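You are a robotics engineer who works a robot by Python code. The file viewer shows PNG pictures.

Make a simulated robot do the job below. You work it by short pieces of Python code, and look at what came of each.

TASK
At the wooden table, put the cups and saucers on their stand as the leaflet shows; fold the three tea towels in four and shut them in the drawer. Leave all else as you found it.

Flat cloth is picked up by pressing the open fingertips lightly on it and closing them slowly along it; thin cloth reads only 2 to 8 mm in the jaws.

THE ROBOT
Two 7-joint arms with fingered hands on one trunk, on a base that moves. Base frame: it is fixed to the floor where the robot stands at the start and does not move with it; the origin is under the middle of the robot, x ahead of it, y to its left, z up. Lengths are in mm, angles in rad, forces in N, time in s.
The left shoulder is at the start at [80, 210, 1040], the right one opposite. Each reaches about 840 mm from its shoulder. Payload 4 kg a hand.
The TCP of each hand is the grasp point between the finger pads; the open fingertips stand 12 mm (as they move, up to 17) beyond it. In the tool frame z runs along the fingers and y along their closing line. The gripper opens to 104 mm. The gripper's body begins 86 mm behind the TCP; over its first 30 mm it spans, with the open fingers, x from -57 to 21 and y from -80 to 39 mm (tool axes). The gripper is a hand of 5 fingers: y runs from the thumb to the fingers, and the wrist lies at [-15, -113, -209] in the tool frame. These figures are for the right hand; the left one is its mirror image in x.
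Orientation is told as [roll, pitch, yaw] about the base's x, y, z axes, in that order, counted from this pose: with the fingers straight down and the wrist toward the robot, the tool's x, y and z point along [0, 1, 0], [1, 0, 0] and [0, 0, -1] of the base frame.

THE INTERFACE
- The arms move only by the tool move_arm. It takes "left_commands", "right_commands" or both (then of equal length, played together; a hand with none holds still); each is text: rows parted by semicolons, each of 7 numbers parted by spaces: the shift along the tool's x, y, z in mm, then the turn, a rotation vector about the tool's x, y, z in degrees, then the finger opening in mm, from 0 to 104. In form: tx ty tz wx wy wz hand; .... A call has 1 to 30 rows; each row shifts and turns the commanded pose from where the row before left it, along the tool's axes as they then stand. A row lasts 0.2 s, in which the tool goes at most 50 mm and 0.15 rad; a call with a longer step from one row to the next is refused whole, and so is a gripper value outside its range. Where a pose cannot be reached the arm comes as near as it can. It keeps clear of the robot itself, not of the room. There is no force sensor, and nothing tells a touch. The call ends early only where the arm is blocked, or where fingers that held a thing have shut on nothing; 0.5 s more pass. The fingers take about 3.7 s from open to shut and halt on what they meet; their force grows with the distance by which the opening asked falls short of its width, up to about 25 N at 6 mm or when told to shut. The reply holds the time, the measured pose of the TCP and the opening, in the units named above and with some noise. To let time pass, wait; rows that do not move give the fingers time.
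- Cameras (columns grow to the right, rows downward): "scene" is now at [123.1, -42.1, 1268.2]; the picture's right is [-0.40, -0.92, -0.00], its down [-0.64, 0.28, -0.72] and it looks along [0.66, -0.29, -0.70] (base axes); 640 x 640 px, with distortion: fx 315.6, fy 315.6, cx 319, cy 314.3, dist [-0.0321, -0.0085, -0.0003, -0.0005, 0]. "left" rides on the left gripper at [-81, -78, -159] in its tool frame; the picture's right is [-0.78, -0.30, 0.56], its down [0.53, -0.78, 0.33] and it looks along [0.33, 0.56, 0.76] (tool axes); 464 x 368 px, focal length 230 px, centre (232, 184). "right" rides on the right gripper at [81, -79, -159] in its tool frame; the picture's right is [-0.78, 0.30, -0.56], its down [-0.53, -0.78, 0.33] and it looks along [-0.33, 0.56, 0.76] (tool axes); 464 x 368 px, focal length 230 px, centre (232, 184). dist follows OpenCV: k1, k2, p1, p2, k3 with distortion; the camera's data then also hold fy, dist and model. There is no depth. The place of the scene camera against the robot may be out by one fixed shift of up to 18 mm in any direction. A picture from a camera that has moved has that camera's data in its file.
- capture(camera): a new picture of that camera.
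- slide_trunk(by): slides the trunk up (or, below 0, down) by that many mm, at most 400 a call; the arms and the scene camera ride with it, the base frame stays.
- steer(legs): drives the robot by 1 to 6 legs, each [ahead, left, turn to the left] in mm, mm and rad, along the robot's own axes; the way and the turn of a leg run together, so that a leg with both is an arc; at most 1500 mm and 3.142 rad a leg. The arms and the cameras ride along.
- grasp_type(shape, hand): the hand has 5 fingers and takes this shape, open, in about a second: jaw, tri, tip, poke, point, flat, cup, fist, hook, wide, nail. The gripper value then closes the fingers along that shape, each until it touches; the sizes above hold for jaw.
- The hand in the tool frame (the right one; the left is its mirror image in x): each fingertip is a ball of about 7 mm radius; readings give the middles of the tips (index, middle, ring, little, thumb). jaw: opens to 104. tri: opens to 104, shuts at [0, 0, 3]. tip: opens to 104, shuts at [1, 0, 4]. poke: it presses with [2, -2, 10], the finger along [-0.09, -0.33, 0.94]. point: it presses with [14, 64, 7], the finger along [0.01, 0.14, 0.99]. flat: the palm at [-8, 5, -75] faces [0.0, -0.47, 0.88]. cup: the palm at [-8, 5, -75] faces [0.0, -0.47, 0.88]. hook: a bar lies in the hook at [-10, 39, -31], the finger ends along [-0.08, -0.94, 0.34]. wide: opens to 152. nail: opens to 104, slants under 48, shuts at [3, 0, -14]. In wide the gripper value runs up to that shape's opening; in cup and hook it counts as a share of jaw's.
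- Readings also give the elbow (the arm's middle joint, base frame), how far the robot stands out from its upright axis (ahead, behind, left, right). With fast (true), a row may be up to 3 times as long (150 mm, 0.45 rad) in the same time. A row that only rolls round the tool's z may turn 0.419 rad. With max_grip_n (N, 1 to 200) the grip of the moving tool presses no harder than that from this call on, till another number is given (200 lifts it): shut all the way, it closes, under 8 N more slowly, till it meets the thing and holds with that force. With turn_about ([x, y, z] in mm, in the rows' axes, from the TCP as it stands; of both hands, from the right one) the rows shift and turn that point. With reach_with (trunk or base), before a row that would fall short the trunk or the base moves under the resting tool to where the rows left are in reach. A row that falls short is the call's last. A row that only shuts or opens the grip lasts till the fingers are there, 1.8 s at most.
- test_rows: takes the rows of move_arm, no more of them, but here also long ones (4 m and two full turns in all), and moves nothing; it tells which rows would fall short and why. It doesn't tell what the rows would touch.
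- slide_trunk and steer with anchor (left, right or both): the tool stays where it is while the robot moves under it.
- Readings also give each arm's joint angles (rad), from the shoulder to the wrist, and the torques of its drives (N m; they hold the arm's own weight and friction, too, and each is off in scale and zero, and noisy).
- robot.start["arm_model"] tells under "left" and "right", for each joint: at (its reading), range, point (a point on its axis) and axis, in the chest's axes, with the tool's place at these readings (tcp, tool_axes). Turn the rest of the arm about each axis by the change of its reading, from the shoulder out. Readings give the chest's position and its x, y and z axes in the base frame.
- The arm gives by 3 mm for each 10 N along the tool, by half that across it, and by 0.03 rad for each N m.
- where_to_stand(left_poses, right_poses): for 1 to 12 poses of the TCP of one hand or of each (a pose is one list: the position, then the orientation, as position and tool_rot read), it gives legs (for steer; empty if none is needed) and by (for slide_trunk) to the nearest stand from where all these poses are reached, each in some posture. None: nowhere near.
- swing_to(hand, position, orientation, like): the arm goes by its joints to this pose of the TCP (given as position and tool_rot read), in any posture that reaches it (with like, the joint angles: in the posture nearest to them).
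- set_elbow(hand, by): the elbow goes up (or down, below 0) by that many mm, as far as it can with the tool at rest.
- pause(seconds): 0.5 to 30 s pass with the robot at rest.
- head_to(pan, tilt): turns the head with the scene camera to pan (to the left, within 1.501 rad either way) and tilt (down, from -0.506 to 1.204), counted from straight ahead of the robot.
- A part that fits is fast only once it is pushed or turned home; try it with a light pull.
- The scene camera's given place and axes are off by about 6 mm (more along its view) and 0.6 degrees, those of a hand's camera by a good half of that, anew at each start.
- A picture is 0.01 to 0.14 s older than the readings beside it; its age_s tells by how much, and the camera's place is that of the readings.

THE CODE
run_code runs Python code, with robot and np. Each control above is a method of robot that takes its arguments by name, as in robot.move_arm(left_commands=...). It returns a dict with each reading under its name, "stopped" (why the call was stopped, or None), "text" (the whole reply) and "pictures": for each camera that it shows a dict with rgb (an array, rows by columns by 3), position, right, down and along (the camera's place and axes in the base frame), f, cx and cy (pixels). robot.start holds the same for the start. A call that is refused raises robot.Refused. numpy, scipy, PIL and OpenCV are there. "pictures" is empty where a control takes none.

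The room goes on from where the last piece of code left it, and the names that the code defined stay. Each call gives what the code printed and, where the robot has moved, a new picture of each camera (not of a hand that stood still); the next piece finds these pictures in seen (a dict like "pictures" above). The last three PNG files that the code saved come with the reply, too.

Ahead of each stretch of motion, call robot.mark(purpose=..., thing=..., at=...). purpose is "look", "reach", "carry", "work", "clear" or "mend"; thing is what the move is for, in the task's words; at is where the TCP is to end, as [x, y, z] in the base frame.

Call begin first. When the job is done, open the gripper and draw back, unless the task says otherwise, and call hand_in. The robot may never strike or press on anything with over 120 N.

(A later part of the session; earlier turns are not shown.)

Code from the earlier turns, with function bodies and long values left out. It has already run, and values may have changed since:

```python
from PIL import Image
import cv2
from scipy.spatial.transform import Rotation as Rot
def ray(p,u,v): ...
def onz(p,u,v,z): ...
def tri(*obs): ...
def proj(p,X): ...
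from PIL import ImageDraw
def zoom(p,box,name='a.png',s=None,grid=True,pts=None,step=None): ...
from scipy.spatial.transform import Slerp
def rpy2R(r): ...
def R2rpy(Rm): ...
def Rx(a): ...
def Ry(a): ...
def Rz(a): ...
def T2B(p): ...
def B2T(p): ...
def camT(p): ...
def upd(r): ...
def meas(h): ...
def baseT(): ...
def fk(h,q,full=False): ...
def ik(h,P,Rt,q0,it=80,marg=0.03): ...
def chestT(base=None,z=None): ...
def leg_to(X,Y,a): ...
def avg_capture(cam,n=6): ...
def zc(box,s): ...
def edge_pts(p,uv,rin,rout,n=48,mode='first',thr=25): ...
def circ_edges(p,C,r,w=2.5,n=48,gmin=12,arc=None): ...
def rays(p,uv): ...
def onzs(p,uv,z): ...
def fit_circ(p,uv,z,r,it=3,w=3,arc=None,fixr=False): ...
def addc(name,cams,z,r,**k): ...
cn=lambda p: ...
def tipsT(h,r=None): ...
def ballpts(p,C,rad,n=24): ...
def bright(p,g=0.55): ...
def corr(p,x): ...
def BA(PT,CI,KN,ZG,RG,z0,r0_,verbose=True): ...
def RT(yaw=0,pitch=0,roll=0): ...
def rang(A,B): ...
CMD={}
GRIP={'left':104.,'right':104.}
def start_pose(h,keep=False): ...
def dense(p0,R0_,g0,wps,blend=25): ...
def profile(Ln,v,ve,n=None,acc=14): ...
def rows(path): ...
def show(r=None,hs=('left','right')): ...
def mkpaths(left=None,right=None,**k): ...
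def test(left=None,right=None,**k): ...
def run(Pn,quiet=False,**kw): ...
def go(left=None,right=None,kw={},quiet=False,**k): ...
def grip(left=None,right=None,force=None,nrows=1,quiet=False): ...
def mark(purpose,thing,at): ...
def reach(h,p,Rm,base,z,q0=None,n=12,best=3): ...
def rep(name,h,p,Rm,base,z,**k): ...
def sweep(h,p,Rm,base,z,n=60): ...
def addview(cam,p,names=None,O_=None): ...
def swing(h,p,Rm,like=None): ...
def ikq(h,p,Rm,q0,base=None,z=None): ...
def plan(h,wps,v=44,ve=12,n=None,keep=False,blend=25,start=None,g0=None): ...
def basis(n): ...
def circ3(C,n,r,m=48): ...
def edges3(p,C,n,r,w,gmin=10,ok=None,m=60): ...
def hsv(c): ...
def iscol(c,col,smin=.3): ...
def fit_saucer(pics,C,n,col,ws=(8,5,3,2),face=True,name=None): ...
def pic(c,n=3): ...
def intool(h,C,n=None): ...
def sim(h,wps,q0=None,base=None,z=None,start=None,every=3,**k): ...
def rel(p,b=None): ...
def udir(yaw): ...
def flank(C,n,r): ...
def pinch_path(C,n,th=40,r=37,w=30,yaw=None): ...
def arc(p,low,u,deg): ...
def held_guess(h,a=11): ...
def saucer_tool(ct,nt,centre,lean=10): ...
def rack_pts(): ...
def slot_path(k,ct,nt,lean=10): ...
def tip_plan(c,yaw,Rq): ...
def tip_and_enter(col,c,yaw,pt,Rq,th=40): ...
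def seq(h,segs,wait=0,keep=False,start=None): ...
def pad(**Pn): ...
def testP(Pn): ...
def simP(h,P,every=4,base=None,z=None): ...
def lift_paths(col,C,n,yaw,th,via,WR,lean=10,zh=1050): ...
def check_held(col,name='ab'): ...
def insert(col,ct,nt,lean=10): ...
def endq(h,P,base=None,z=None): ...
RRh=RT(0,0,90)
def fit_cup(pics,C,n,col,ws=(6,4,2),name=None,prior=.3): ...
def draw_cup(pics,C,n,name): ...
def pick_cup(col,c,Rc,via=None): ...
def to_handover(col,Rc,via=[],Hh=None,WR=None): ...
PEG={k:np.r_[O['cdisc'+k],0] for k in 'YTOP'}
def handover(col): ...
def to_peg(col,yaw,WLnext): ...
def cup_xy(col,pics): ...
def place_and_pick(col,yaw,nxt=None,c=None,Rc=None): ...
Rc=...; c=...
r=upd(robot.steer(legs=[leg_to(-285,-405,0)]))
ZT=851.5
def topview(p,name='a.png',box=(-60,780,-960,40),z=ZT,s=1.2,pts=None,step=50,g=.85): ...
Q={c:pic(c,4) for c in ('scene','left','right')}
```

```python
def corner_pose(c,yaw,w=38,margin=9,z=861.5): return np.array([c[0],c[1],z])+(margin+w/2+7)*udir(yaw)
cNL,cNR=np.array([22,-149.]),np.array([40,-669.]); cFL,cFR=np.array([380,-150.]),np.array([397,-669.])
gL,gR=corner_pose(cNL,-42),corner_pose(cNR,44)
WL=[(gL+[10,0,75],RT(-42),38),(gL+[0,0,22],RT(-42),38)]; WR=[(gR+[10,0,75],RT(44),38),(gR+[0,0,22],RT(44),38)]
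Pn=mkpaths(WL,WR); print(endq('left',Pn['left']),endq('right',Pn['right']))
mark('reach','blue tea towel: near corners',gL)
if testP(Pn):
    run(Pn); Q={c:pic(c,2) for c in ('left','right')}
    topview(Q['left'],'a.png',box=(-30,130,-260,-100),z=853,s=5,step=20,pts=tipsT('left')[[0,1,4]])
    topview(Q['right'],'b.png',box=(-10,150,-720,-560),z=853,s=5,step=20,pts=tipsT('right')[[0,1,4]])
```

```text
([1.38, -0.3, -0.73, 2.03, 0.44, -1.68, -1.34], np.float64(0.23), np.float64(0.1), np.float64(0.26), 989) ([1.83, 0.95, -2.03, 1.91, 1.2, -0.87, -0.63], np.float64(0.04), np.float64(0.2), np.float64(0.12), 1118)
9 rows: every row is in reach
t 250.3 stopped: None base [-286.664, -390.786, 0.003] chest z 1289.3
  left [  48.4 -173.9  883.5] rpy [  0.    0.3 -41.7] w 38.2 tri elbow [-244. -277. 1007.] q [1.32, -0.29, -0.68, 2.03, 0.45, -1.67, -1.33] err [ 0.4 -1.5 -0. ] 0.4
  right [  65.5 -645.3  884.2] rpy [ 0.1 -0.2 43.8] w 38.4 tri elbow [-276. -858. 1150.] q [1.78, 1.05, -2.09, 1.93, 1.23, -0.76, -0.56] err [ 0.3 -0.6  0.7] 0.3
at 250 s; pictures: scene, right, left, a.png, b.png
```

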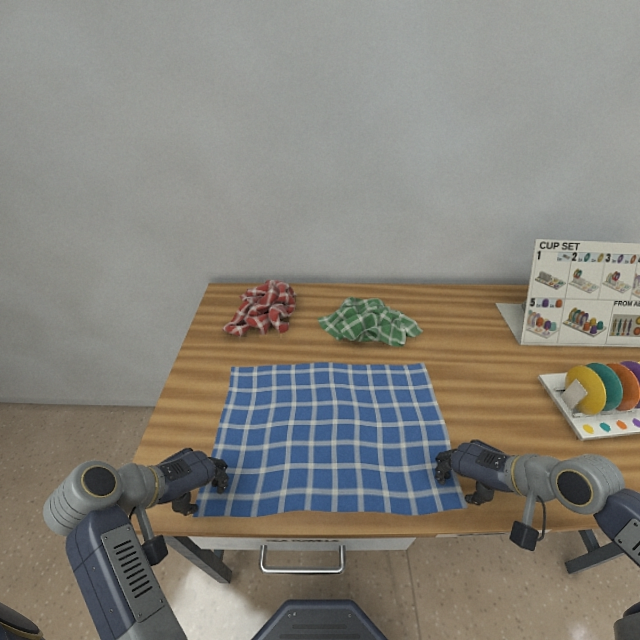

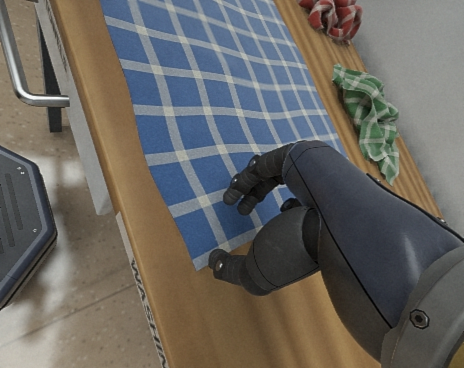

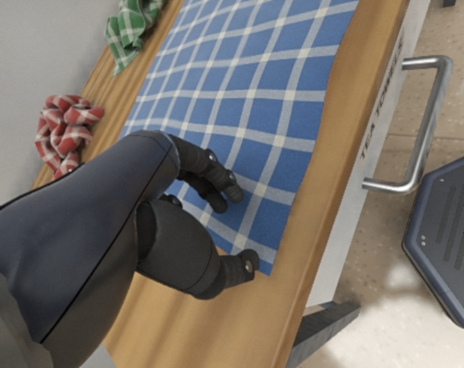

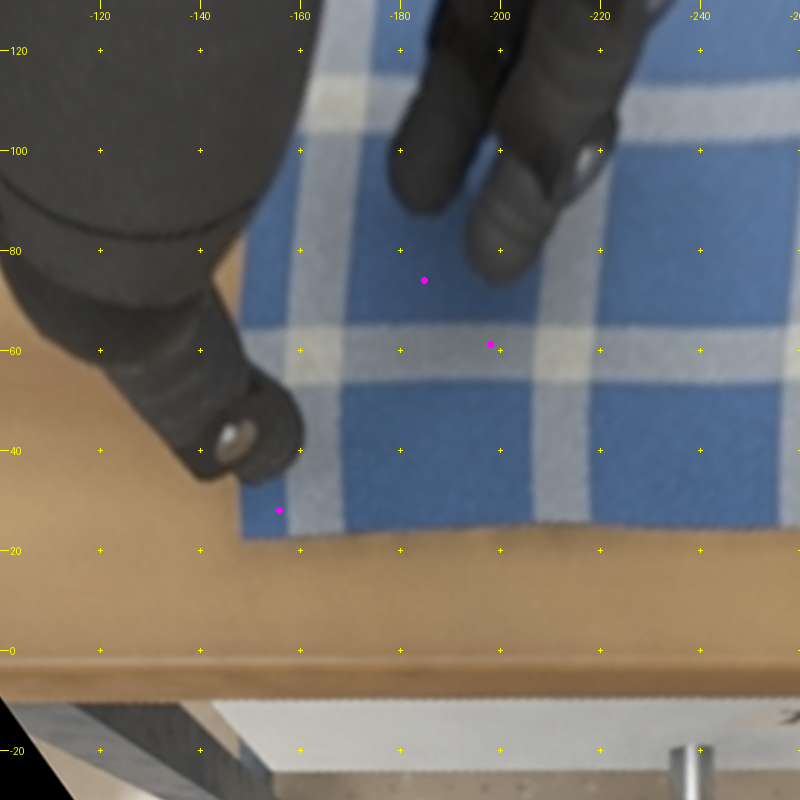

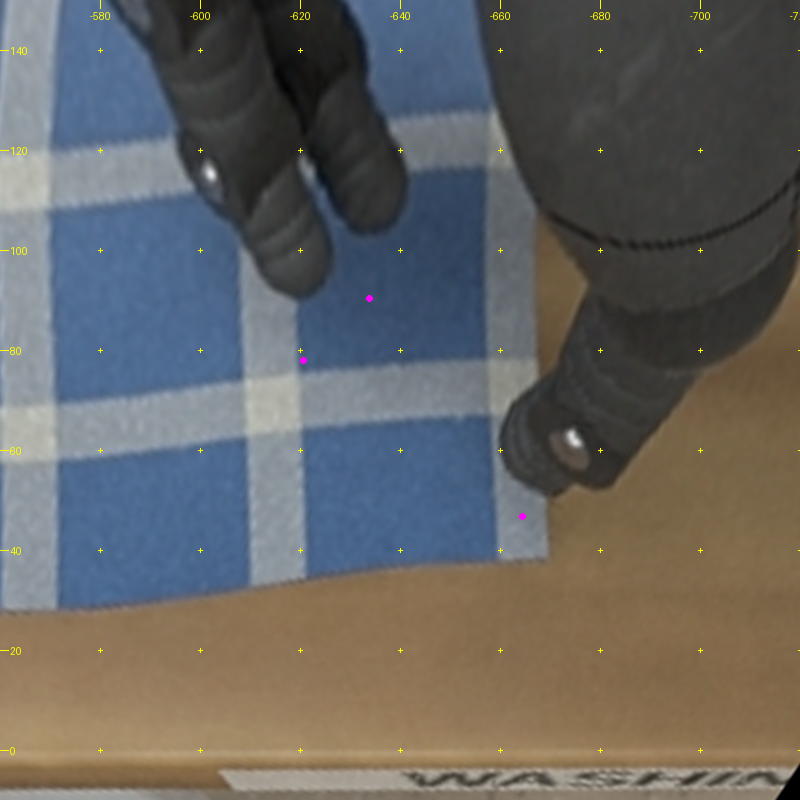

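```python
def fold_path(p0,p1,Rm0,Rm1,hgt,g=0,n=9):
    W=[]
    for t in np.linspace(0,1,n)[1:]:
        a=np.pi*t; s=(1-np.cos(a))/2*.6+.4*t
        W.append((p0+(p1-p0)*s+[0,0,hgt*np.sin(a)**.8 if t<1 else 0],Slerp([0,1],Rot.from_matrix([Rm0,Rm1]))(t).as_matrix(),g))
    return W
PL=seq('left',[([(gL,RT(-42))],{}),(fold_path(gL,np.array([345,-185,875.]),RT(-42),RT(-42),115),dict(v=30))])
PR=seq('right',[([(gR,RT(44))],{}),(fold_path(gR,np.array([362,-633,875.]),RT(44),RT(44),115),dict(v=30))])
simP('left',PL,every=2); print(endq('right',PR)); testP(pad(left=PL,right=PR))
print('now'); sweep('left',gL+[0,0,80],RT(-42),baseT(),1289)
```

```text
l 1 [  48. -172.  862.] q [1.32, -0.31, -0.66, 1.97, 0.44, -1.61, -1.38] el [-247. -280. 1009.] m 0.40 
   l 3 [  64. -173.  900.] q [1.32, -0.19, -0.78, 2.03, 0.48, -1.68, -1.19] el [-240. -245.  998.] m 0.33 
   l 5 [ 101. -175.  946.] q [1.27, 0.12, -0.96, 2.02, 0.64, -1.68, -0.82] el [-217. -150.  990.] m 0.33 
   l 7 [ 153. -177.  974.] q [1.07, 0.44, -0.95, 1.89, 0.8, -1.58, -0.57] el [-167.  -69. 1012.] m 0.42 
   l 9 [ 213. -179.  981.] q [0.89, 0.63, -0.9, 1.68, 0.87, -1.48, -0.5] el [-116.  -39. 1039.] m 0.53 
   l 11 [ 270. -182.  968.] q [0.74, 0.75, -0.86, 1.42, 0.91, -1.35, -0.53] el [ -75.  -35. 1061.] m 0.65 
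   l 13 [ 317. -184.  932.] q [0.62, 0.82, -0.84, 1.15, 0.95, -1.2, -0.63] el [ -46.  -44. 1075.] m 0.81 
   l 15 [ 340. -185.  886.] q [0.53, 0.84, -0.83, 0.92, 1.0, -1.07, -0.75] el [ -31.  -58. 1079.] m 0.89 
   l 16 [ 345. -185.  875.] q [0.5, 0.84, -0.82, 0.87, 1.01, -1.03, -0.78] el [ -28.  -62. 1080.] m 0.83 
([0.6, 1.1, -1.4, 0.67, 1.67, -0.86, -0.94], np.float64(0.1), np.float64(0.2), np.float64(0.15), 1141)
17 rows: every row is in reach
now
   m 0.10 [-0.83, 1.06, 2.01, 2.16, -0.37, -1.9, -2.12] [ -42. -386. 1149.]
   m 0.28 [-0.46, 1.62, 2.29, 2.16, 2.32, 1.52, 0.47] [  53. -323. 1317.]
   m 0.12 [-1.39, 0.28, 2.02, 2.16, 0.4, -1.89, -1.24] [-210. -272. 1003.]
   m 0.19 [1.32, -0.15, -0.79, 2.16, 0.52, -1.82, -1.1] [-237. -233.  994.]
   m 0.27 [0.16, -0.11, 0.3, 2.16, 0.63, -1.74, -0.97] [-258. -193.  993.]
   m 0.38 [-0.7, -0.23, 1.05, 2.16, 0.74, -1.63, -0.83] [-279. -142.  999.]
   m 0.41 [-1.14, -0.63, 1.22, 2.16, 0.94, -1.3, -0.54] [-302.  -21. 1050.]
   m 0.30 [-1.27, -0.85, 1.19, 2.16, 1.02, -1.1, -0.4] [-296.   35. 1096.]
at 250 s; pictures: scene
```

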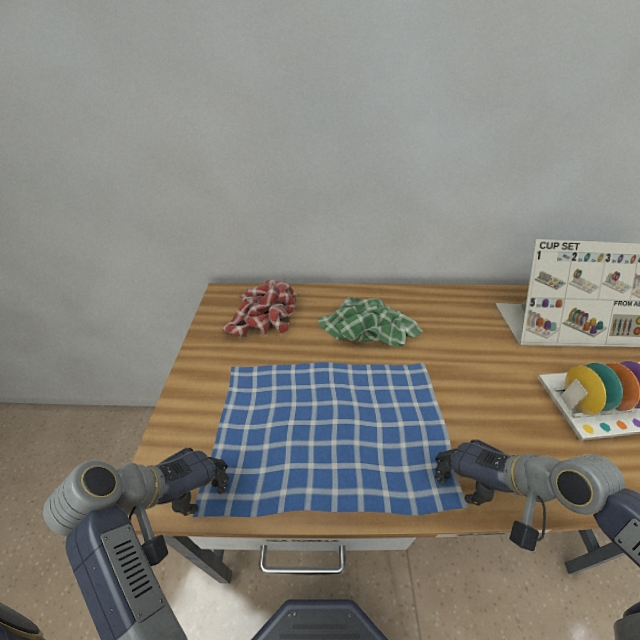

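```python
def sweep_close(hs,w0,shift=1.0,nrow=7,force=25,dz=0):
    Pn={}
    for h in hs:
        p,Rm=CMD[h]; y=Rm[:,1].copy(); y[2]=0; y/=np.linalg.norm(y); P=[(p,Rm,None)]
        for i in range(1,nrow+1): P.append((p+y*shift*(w0-4)/2*i/nrow+[0,0,dz*i/nrow],Rm,max(0,w0*(1-i/nrow))))
        Pn[h]=P+[P[-1]]*2
    r=run(Pn,max_grip_n=force)
    for h in hs: print('   ',h,np.array(r[h+'_fingertips'])[[0,1,4]].tolist())
    return r
def handviews(hs=('left','right'),names='ab',g=.7):
    for h,nm_ in zip(hs,names): zoom(bright(pic(h,2),g),(150,130,350,330) if h=='left' else (114,130,314,330),nm_+'.png',s=4,grid=False)
mark('reach','blue tea towel: near corners',gL)
r=go(left=[(gL,RT(-42),38)],right=[(gR,RT(44),38)],v=8,ve=4); print(r['left_fingertips'],r['right_fingertips'])
r=sweep_close(('left','right'),38); handviews()
```

```text
t 251.5 stopped: None base [-286.664, -390.786, 0.003] chest z 1289.4
  left [  47.9 -172.7  862.5] rpy [  0.   -0.3 -42.2] w 38.2 tri elbow [-244. -283. 1009.] q [1.32, -0.31, -0.64, 1.97, 0.46, -1.62, -1.4] err [-0.1 -0.3  1. ] 0.3
  right [  65.2 -644.7  862.8] rpy [-0.2  0.1 43.8] w 39.0 tri elbow [-255. -873. 1170.] q [1.7, 1.12, -2.18, 1.88, 1.23, -0.6, -0.52] err [ 0.  -0.   1.3] 0.3
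[[-9.5, 25.6, 3.6], [8.7, 26.4, 3.6], [24.4, -6.8, -55.3], [37.3, -8.3, -61.9], [-0.2, -26.0, 2.7]] [[9.1, 26.0, 3.9], [-9.0, 25.7, 3.9], [-24.9, -7.3, -55.2], [-35.2, -8.1, -62.2], [-0.8, -26.9, 2.7]]
STOPPED stopped in row 9 (left hand): the held thing left the tool; the commanded pose is now the measured one
t 254.4 stopped: stopped in row 9 (left hand): the held thing left the tool; the commanded pose is now the measured one base [-286.664, -390.786, 0.003] chest z 1289.1
  left [  60.4 -183.5  862.9] rpy [ -0.1  -0.3 -42.2] w 0.0 tri elbow [-246. -277. 1007.] q [1.3, -0.3, -0.7, 1.96, 0.45, -1.59, -1.34] err [-0.2  0.3  1.4] 0.4
  right [  78.8 -632.6  863.5] rpy [ 0.  -0.1 43.8] w 0.0 tri elbow [-241. -870. 1160.] q [1.65, 1.09, -2.15, 1.87, 1.18, -0.63, -0.45] err [1.4 0.3 2. ] 0.2
    left [[-9.8, 5.0, 4.5], [9.0, -2.9, 2.2], [-2.4, 1.5, 2.1]]
    right [[9.2, 3.6, 4.4], [-9.9, -8.3, -0.8], [0.9, 5.7, 0.7]]
at 255 s; pictures: scene, right, left, a.png, b.png
```

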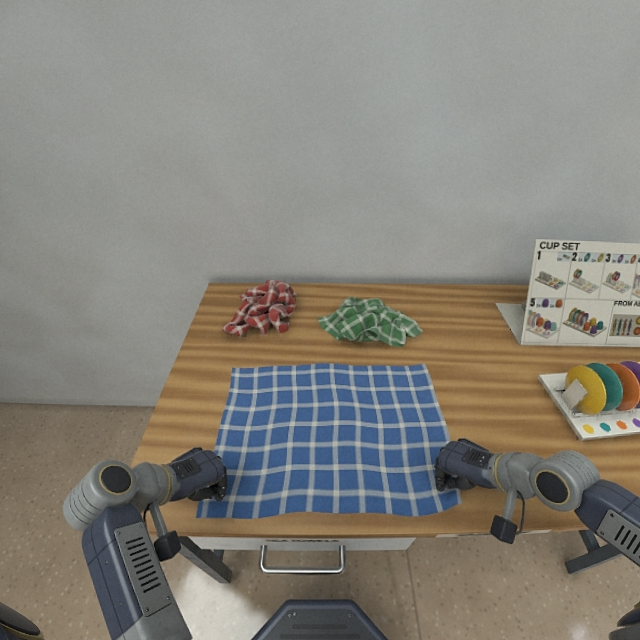

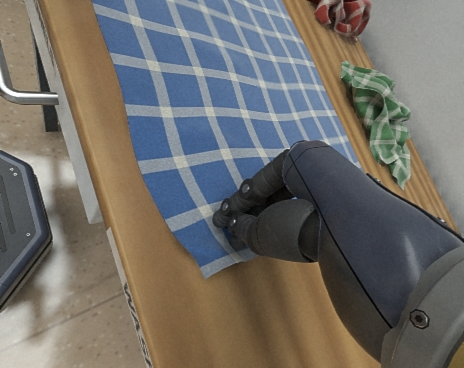

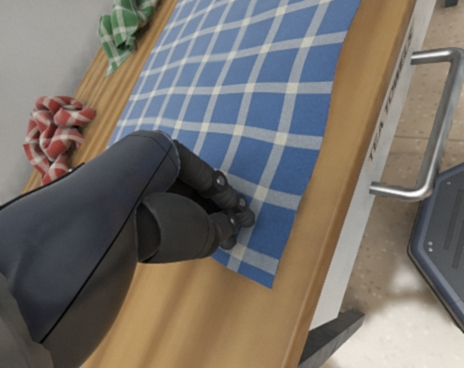

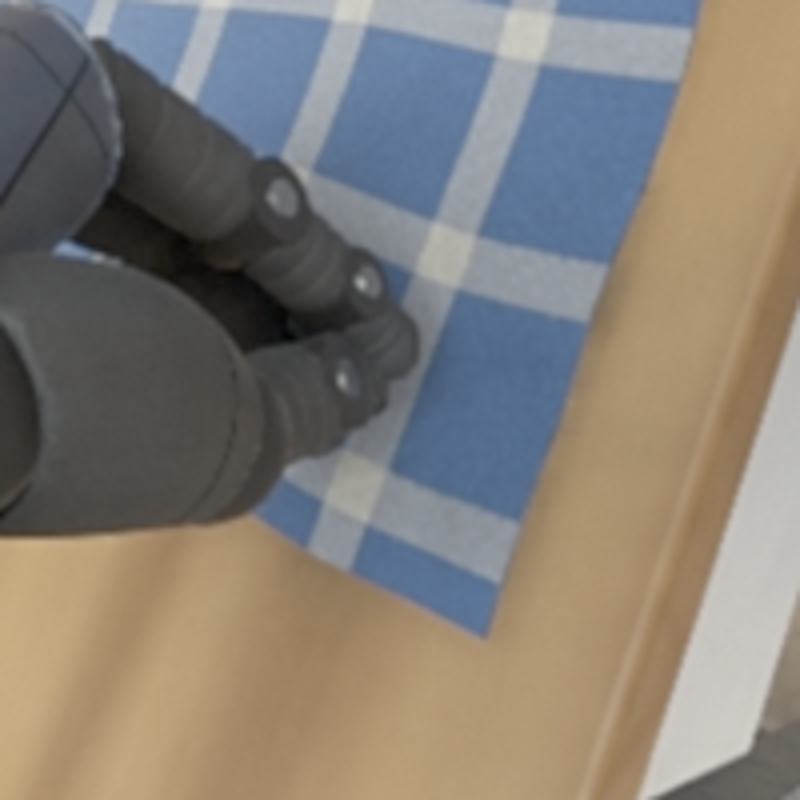

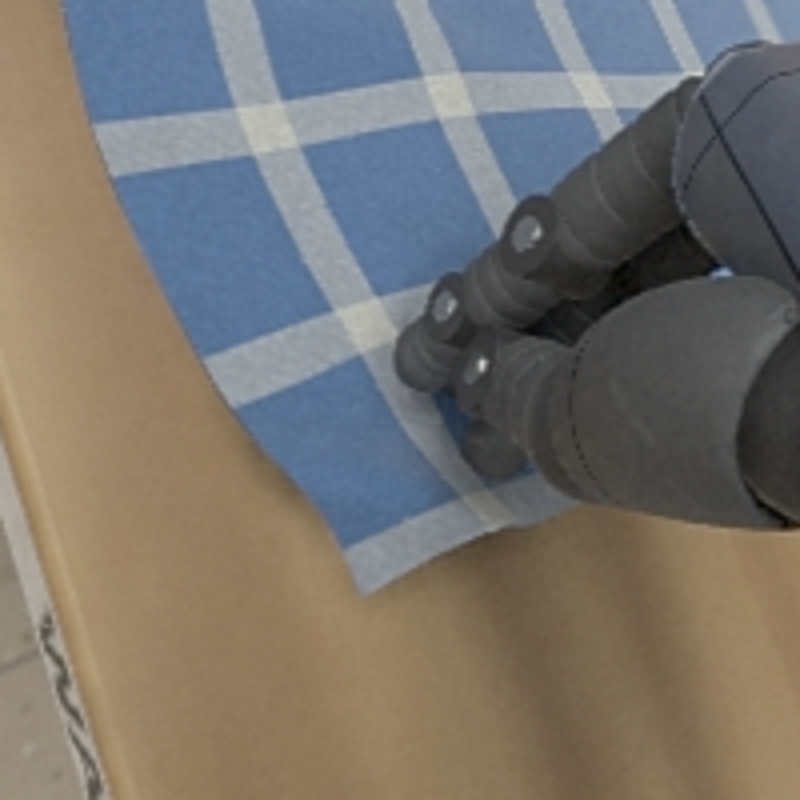

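```python
mark('mend','blue tea towel: grip the near corners anew',gL)
go(left=[(gL+[3,-3,26],RT(-42,-2),40)],right=[(gR+[3,3,26],RT(44,-2),40)],v=20,quiet=True)
for h in ('left','right'): upd(robot.grasp_type(shape='jaw',hand=h)); GRIP[h]=104
show(); Q={c:pic(c,2) for c in ('left','right')}
topview(Q['left'],'a.png',box=(-30,130,-260,-100),z=853,s=5,step=20)
topview(Q['right'],'b.png',box=(-10,150,-720,-560),z=853,s=5,step=20)
```

```text
t 257.8 stopped: None base [-286.664, -390.786, 0.003] chest z 1289.3
  left [  51.6 -175.4  887.1] rpy [  0.3  -2.  -42.3] w 96.8 jaw elbow [-244. -277. 1006.] q [1.31, -0.29, -0.66, 2.03, 0.5, -1.67, -1.35] err [ 0.6 -0.  -0.4] 0.4
  right [  68.  -642.   887.3] rpy [-0.1 -1.7 43.8] w 96.0 jaw elbow [-261. -876. 1179.] q [1.72, 1.16, -2.14, 1.94, 1.28, -0.62, -0.52] err [-0.2 -0.3 -0.2] 0.3
at 258 s; pictures: scene, right, left, a.png, b.png
```

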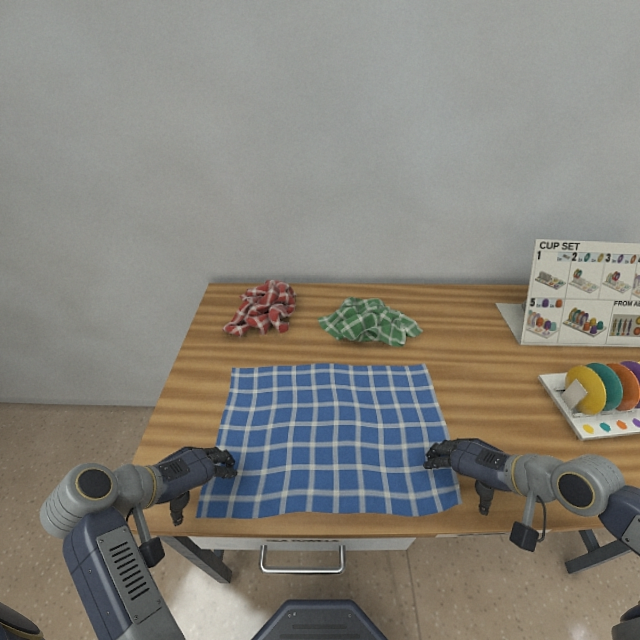

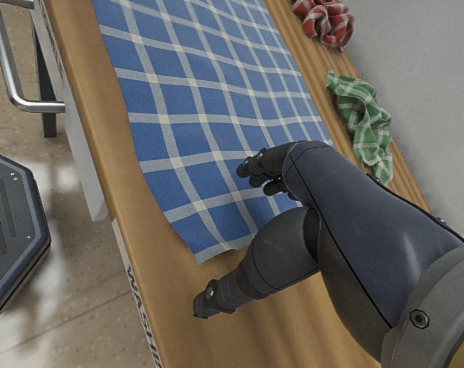

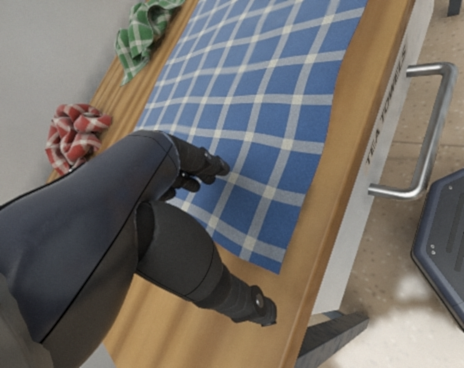

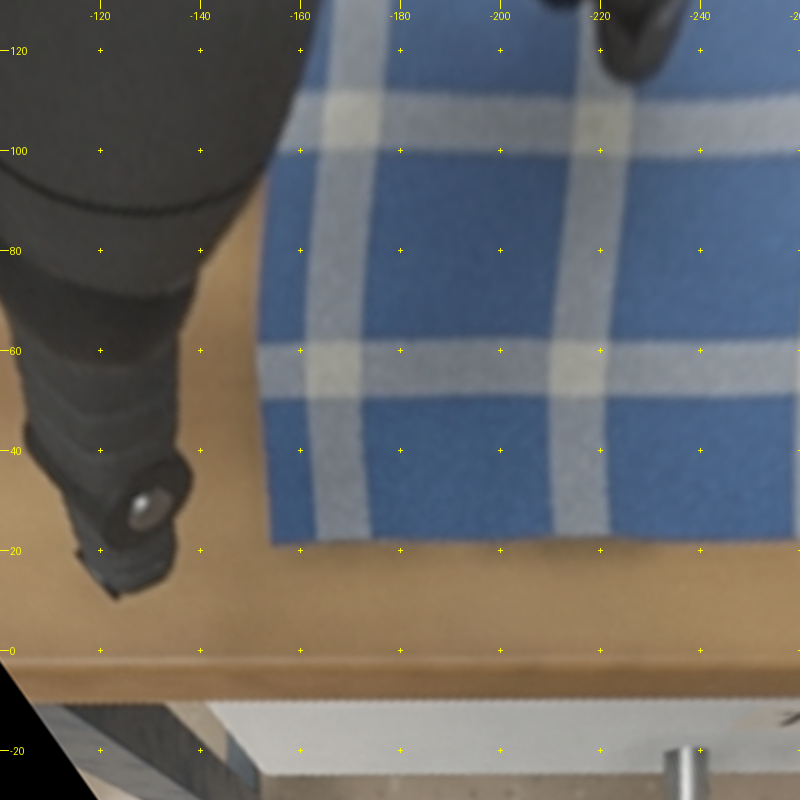

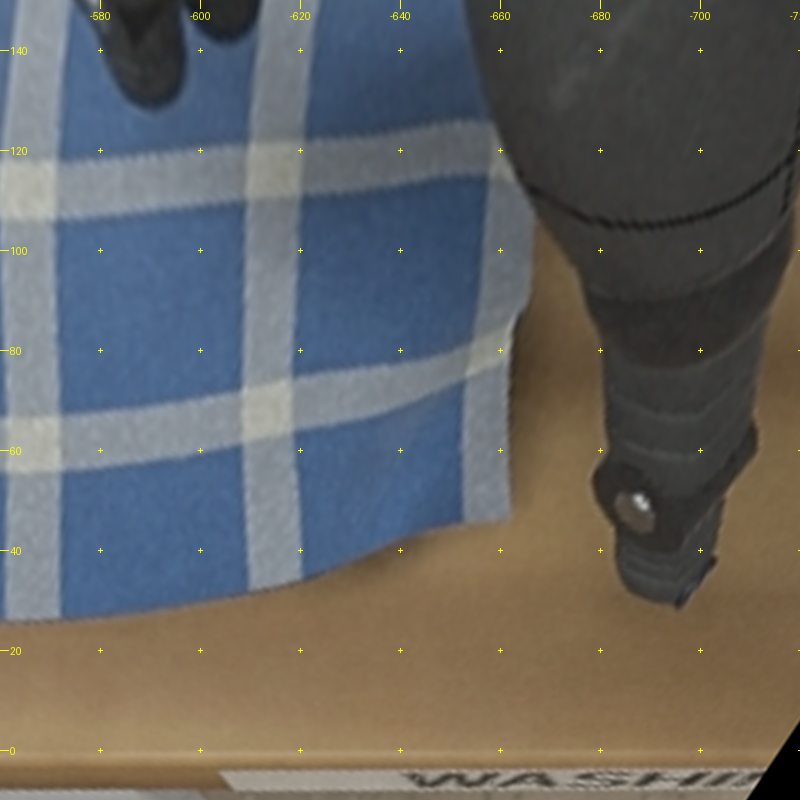

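```python
def sweep_paths(h,w0,w1,p0,yaw,shift=1.0,step=3.6,pitch=None,roll=0):
    y=udir(yaw); n=max(1,int(round((w0-w1)/step))); P=[(*CMD[h],None)]
    for i in range(1,n+1):
        w=w0+(w1-w0)*i/n; P.append((p0+y*shift*(w0-w)/2,RT(yaw,pitch(w) if pitch else 0,roll),w))
    return P
pitch_of=lambda w:-min(5,np.degrees(2.0/(w+14)))
w0=50; yL,yR=-42,44
gL,gR=corner_pose((21,-154),yL,w0,14,860.3),corner_pose((45,-662),yR,w0,14,860.3)
mark('reach','blue tea towel: near corners',gL)
grip(left=w0,right=w0,nrows=1,quiet=True)
r=go(left=[(gL+[0,0,12],RT(yL,pitch_of(w0)),w0),(gL,RT(yL,pitch_of(w0)),w0)],right=[(gR+[0,0,12],RT(yR,pitch_of(w0)),w0),(gR,RT(yR,pitch_of(w0)),w0)],v=8,ve=4,blend=4); print(r['left_fingertips'],r['right_fingertips'])
r=run({'left':sweep_paths('left',w0,17,gL,yL,pitch=pitch_of),'right':sweep_paths('right',w0,17,gR,yR,pitch=pitch_of)},max_grip_n=25); print(r['left_fingertips'],r['right_fingertips']); handviews()
```

```text
t 261.1 stopped: None base [-286.664, -390.786, 0.003] chest z 1289.6
  left [  54.5 -184.9  863.5] rpy [  0.   -2.1 -41.8] w 50.0 jaw elbow [-248. -286. 1011.] q [1.29, -0.33, -0.64, 1.97, 0.48, -1.58, -1.38] err [-0.7 -0.1  3.2] 0.4
  right [  78.2 -629.3  863.6] rpy [-0.3 -1.9 44.2] w 49.8 jaw elbow [-245. -869. 1159.] q [1.66, 1.08, -2.17, 1.87, 1.21, -0.59, -0.5] err [0.1 0.7 3.3] 0.4
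[[-5.8, 31.9, 3.7], [10.9, 33.2, 4.0], [27.8, 33.2, 0.7], [42.4, 34.3, -12.4], [-0.8, -33.7, 2.8]] [[5.6, 31.9, 3.5], [-11.5, 32.3, 4.1], [-26.7, 32.0, 0.0], [-43.2, 35.4, -12.4], [-0.5, -33.2, 2.7]]
STOPPED stopped in row 9 (left hand): the held thing left the tool; the commanded pose is now the measured one
t 264.4 stopped: stopped in row 9 (left hand): the held thing left the tool; the commanded pose is now the measured one base [-286.664, -390.786, 0.003] chest z 1289.2
  left [  68.  -196.9  864. ] rpy [ -0.1  -3.9 -41.9] w 17.8 jaw elbow [-249. -283. 1010.] q [1.28, -0.32, -0.68, 1.95, 0.5, -1.54, -1.35] err [ 0.6 -1.1  3.7] 0.3
  right [  90.9 -617.2  864.5] rpy [ 0.  -4.  44.3] w 18.0 jaw elbow [-239. -865. 1150.] q [1.64, 1.05, -2.15, 1.85, 1.22, -0.57, -0.51] err [0.9 1.4 4.2] 0.4
[[-6.2, 16.9, 3.9], [10.8, 15.4, 4.5], [28.3, 15.3, -0.6], [43.0, 18.4, -12.6], [0.5, -18.6, 2.8]] [[6.1, 15.9, 4.0], [-10.7, 16.2, 4.5], [-27.7, 15.6, -0.3], [-42.0, 18.1, -12.1], [-0.5, -18.0, 2.4]]
at 264 s; pictures: scene, right, left, a.png, b.png
```

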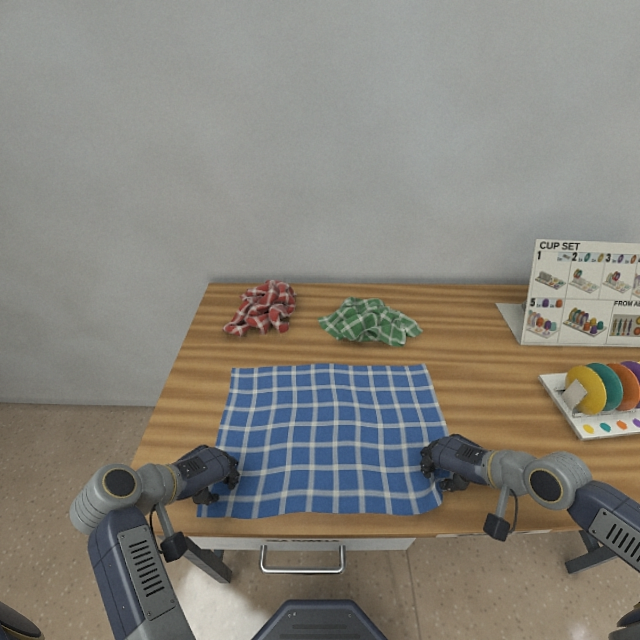

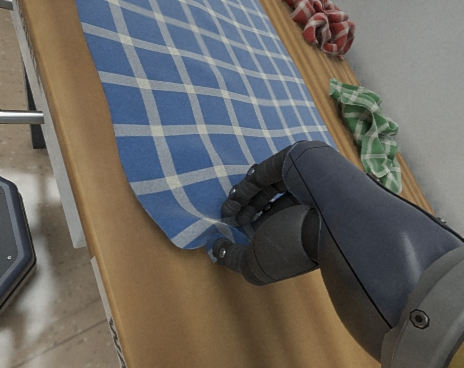

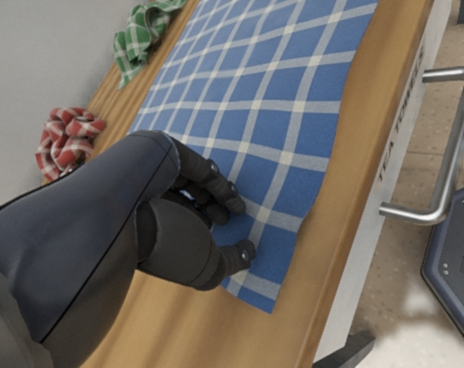

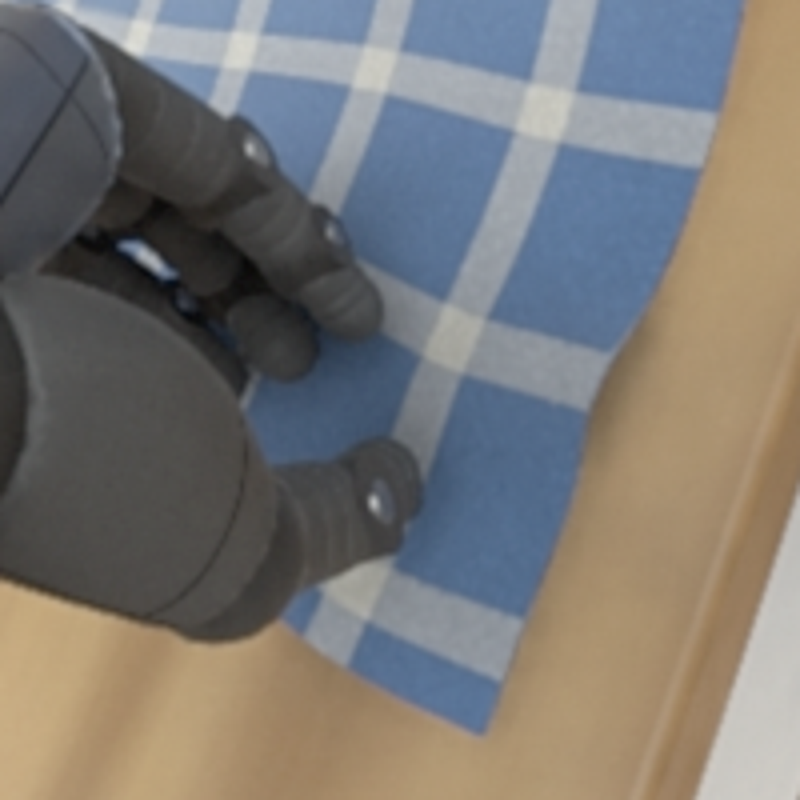

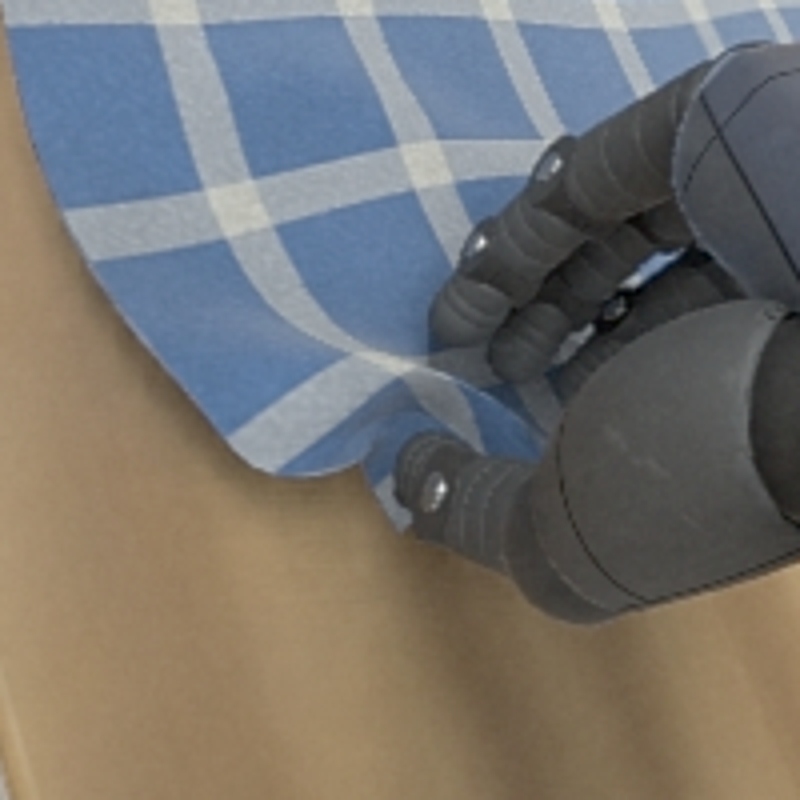

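```python
for h in ('left','right'): CMD[h]=meas(h)
mark('mend','blue tea towel: grip the left near corner anew',gL)
w0=80; gL=corner_pose((21,-154),yL,w0,12,862.2); pl=meas('left')[0]; pr,Rr=meas('right')
PL=seq('left',[([(pl+[0,0,7],RT(yL,-1),w0),(gL+[0,0,8],RT(yL,-1),w0)],dict(v=6,ve=6,blend=2)),(8,w0),([(gL,RT(yL,-1),w0)],dict(v=4,ve=3))])
PR=[(pr,Rr,None),(pr+[0,0,-1.5]+3*udir(yR),Rr,0),(pr+[0,0,-1.5]+6*udir(yR),Rr,0),(pr+[0,0,-1.5]+7*udir(yR),Rr,0)]
r=run(pad(left=PL,right=PR),max_grip_n=25); print(r['left_fingertips'],r['right_fingertips'])
if not r['stopped']:
    r=run({'left':sweep_paths('left',w0,58,gL,yL,shift=0,pitch=lambda w:-1)}); print(r['left_fingertips'])
handviews()
```

```text
t 267.5 stopped: None base [-286.664, -390.786, 0.003] chest z 1289.4
  left [  63.4 -193.1  862.5] rpy [  0.1  -1.  -41.8] w 80.0 jaw elbow [-251. -280. 1009.] q [1.26, -0.31, -0.69, 1.96, 0.45, -1.55, -1.32] err [-1.5  0.4  0.3] 0.3
  right [  95.8 -612.   864.4] rpy [-0.1 -4.2 44.3] w 0.0 jaw elbow [-233. -864. 1146.] q [1.62, 1.04, -2.14, 1.84, 1.2, -0.58, -0.48] err [-0.1  0.4  1.4] 0.2
[[-5.7, 47.1, 3.9], [11.2, 47.1, 4.2], [27.7, 46.4, 0.0], [42.2, 47.3, -14.3], [-0.3, -48.3, 2.9]] [[7.6, 4.1, 3.2], [-13.3, 3.2, 4.6], [-28.4, 0.1, 0.9], [-43.0, 1.9, -12.5], [0.5, -9.0, 4.5]]
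t 269.5 stopped: None base [-286.664, -390.786, 0.003] chest z 1289.3
  left [  63.5 -192.8  862.8] rpy [  0.2  -0.8 -41.8] w 58.8 jaw elbow [-250. -278. 1009.] q [1.26, -0.31, -0.69, 1.96, 0.44, -1.55, -1.31] err [-1.3  0.6  0.6] 0.4
[[-6.3, 37.1, 4.3], [11.5, 36.1, 3.9], [27.5, 36.2, 1.3], [43.0, 38.8, -12.5], [0.2, -37.1, 2.8]]
at 270 s; pictures: scene, right, left, a.png, b.png
```

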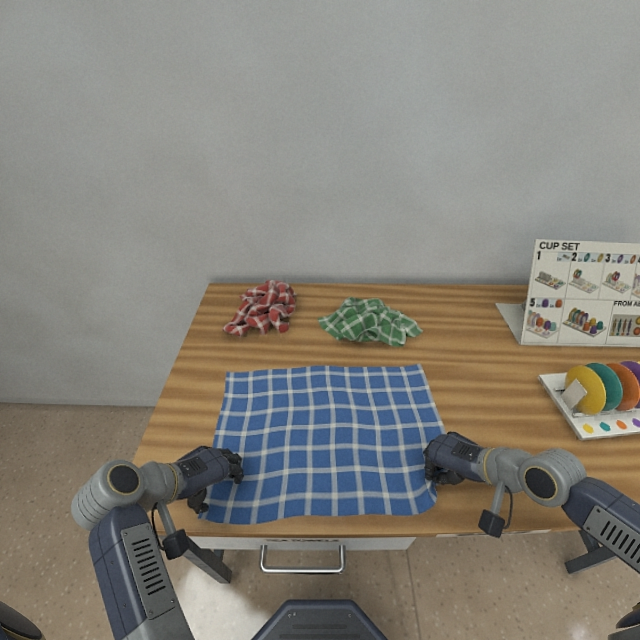

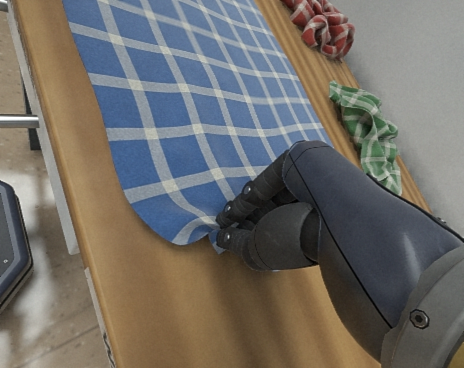

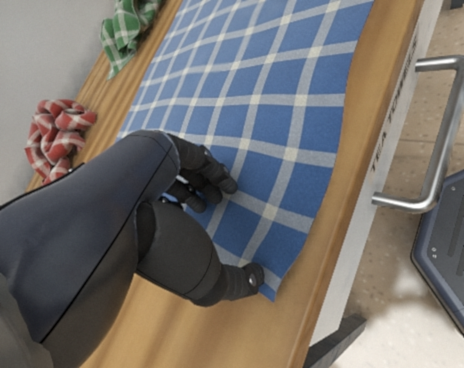

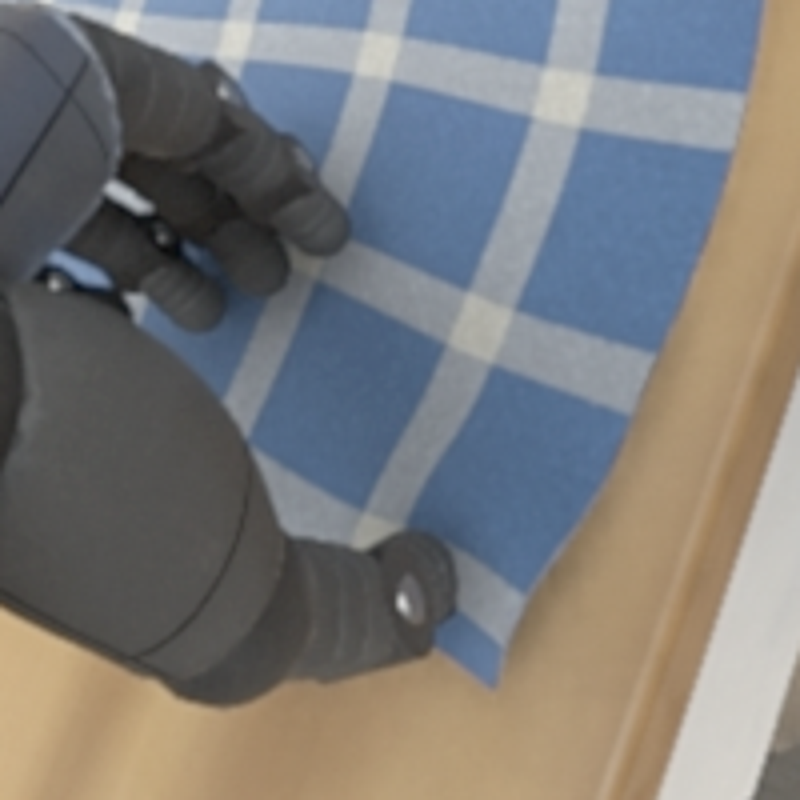

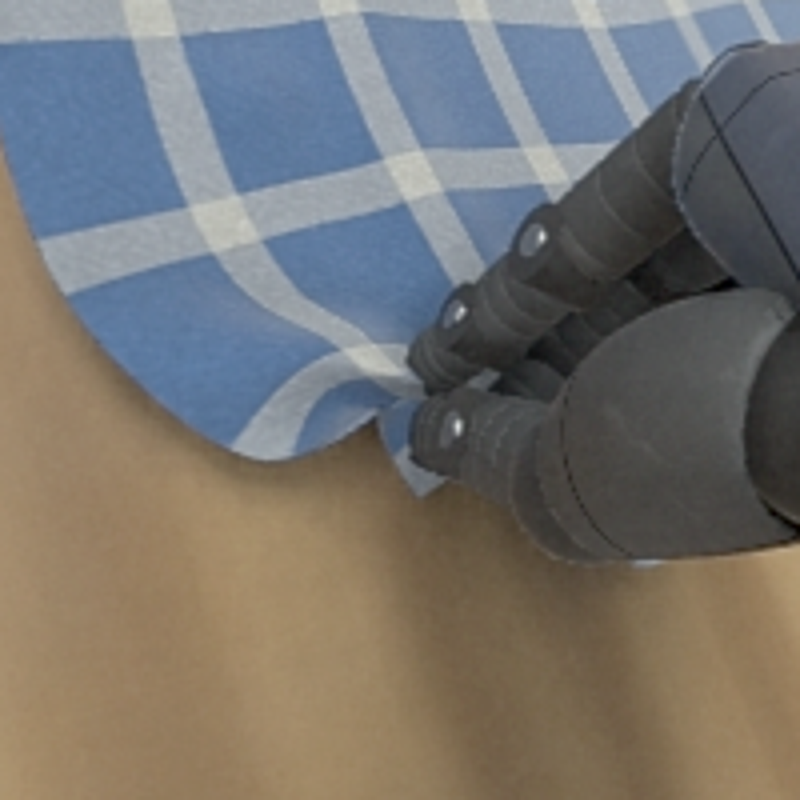

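```python
r=run({'left':sweep_paths('left',58,18,gL,yL,shift=0.6,pitch=lambda w:-np.interp(w,[18,58],[3,1.2]))}); print(r['left_fingertips'])
handviews(('left',))
```

```text
t 272.3 stopped: None base [-286.664, -390.786, 0.003] chest z 1289.2
  left [  72.3 -201.   861.6] rpy [  0.1  -3.  -41.8] w 17.2 jaw elbow [-251. -279. 1009.] q [1.26, -0.31, -0.7, 1.94, 0.48, -1.52, -1.31] err [-1.4  0.5 -0.6] 0.3
[[-5.2, 11.1, 1.6], [10.7, 12.5, 1.2], [27.1, 12.7, 1.2], [42.6, 16.4, -12.6], [-1.0, -2.2, -0.5]]
at 272 s; pictures: scene, left, a.png
```

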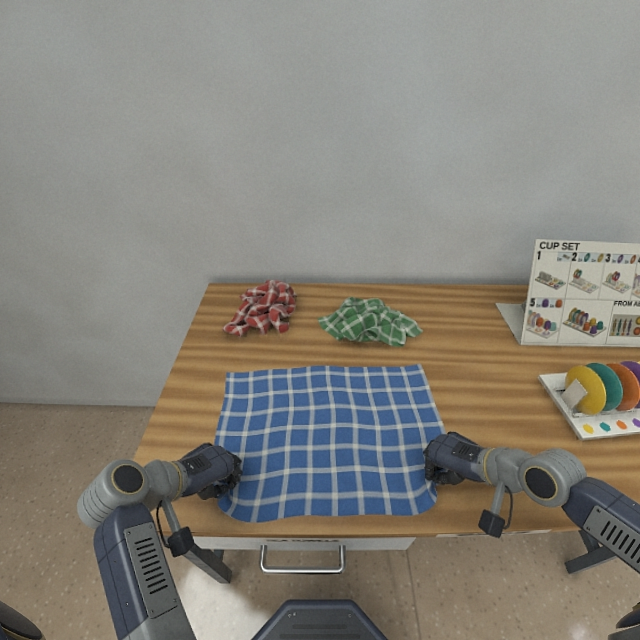

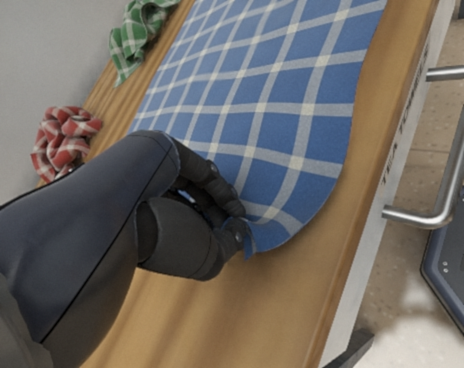

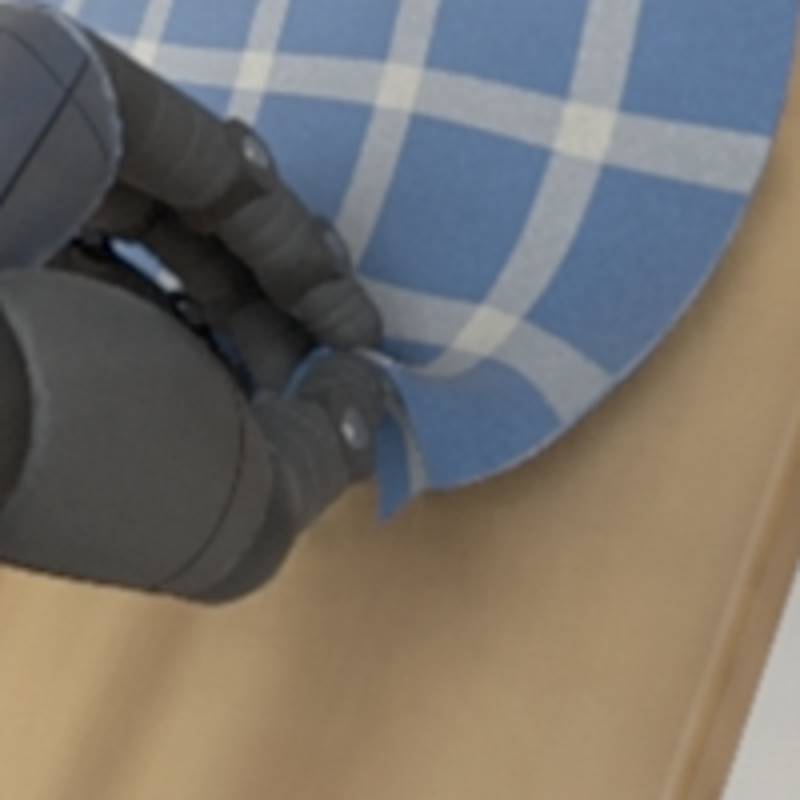

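```python
mark('work','fold the blue tea towel in half',(345,-195,875))
grip(left=0,nrows=1,quiet=True)
pl,Rl=meas('left'); pr,Rr=meas('right')
r=go(left=[(pl+[15,0,45],RT(yL),0)],right=[(pr+[15,0,45],RT(yR),0)],v=14,ve=12); print(r['left_fingertips'],r['right_fingertips']); handviews()
topview(pic('scene',2),'c.png',box=(-40,460,-760,-60),z=853,s=1.6)
```

```text
t 275.2 stopped: None base [-286.664, -390.786, 0.003] chest z 1289.2
  left [  88.5 -200.4  905.6] rpy [ -0.1   0.2 -42.2] w 2.2 jaw elbow [-238. -223.  993.] q [1.22, -0.13, -0.85, 2.01, 0.48, -1.62, -1.03] err [ 0.6  0.5 -1.2] 0.3
  right [ 110.4 -612.5  907.2] rpy [ 0.1  0.2 43.9] w 0.0 jaw elbow [-205. -874. 1162.] q [1.51, 1.1, -1.98, 1.91, 1.16, -0.76, -0.29] err [-0.5 -0.6 -2.2] 0.3
[[-10.7, 10.1, 4.5], [11.8, 6.4, 2.2], [27.4, 3.9, 1.5], [43.5, 5.8, -12.5], [-2.8, 2.6, -0.3]] [[7.6, 4.1, 3.2], [-13.3, 3.2, 4.6], [-28.4, 0.1, 0.9], [-43.0, 1.9, -12.5], [-0.2, -7.8, 4.2]]
at 276 s; pictures: scene, right, left, a.png, b.png, c.png
```

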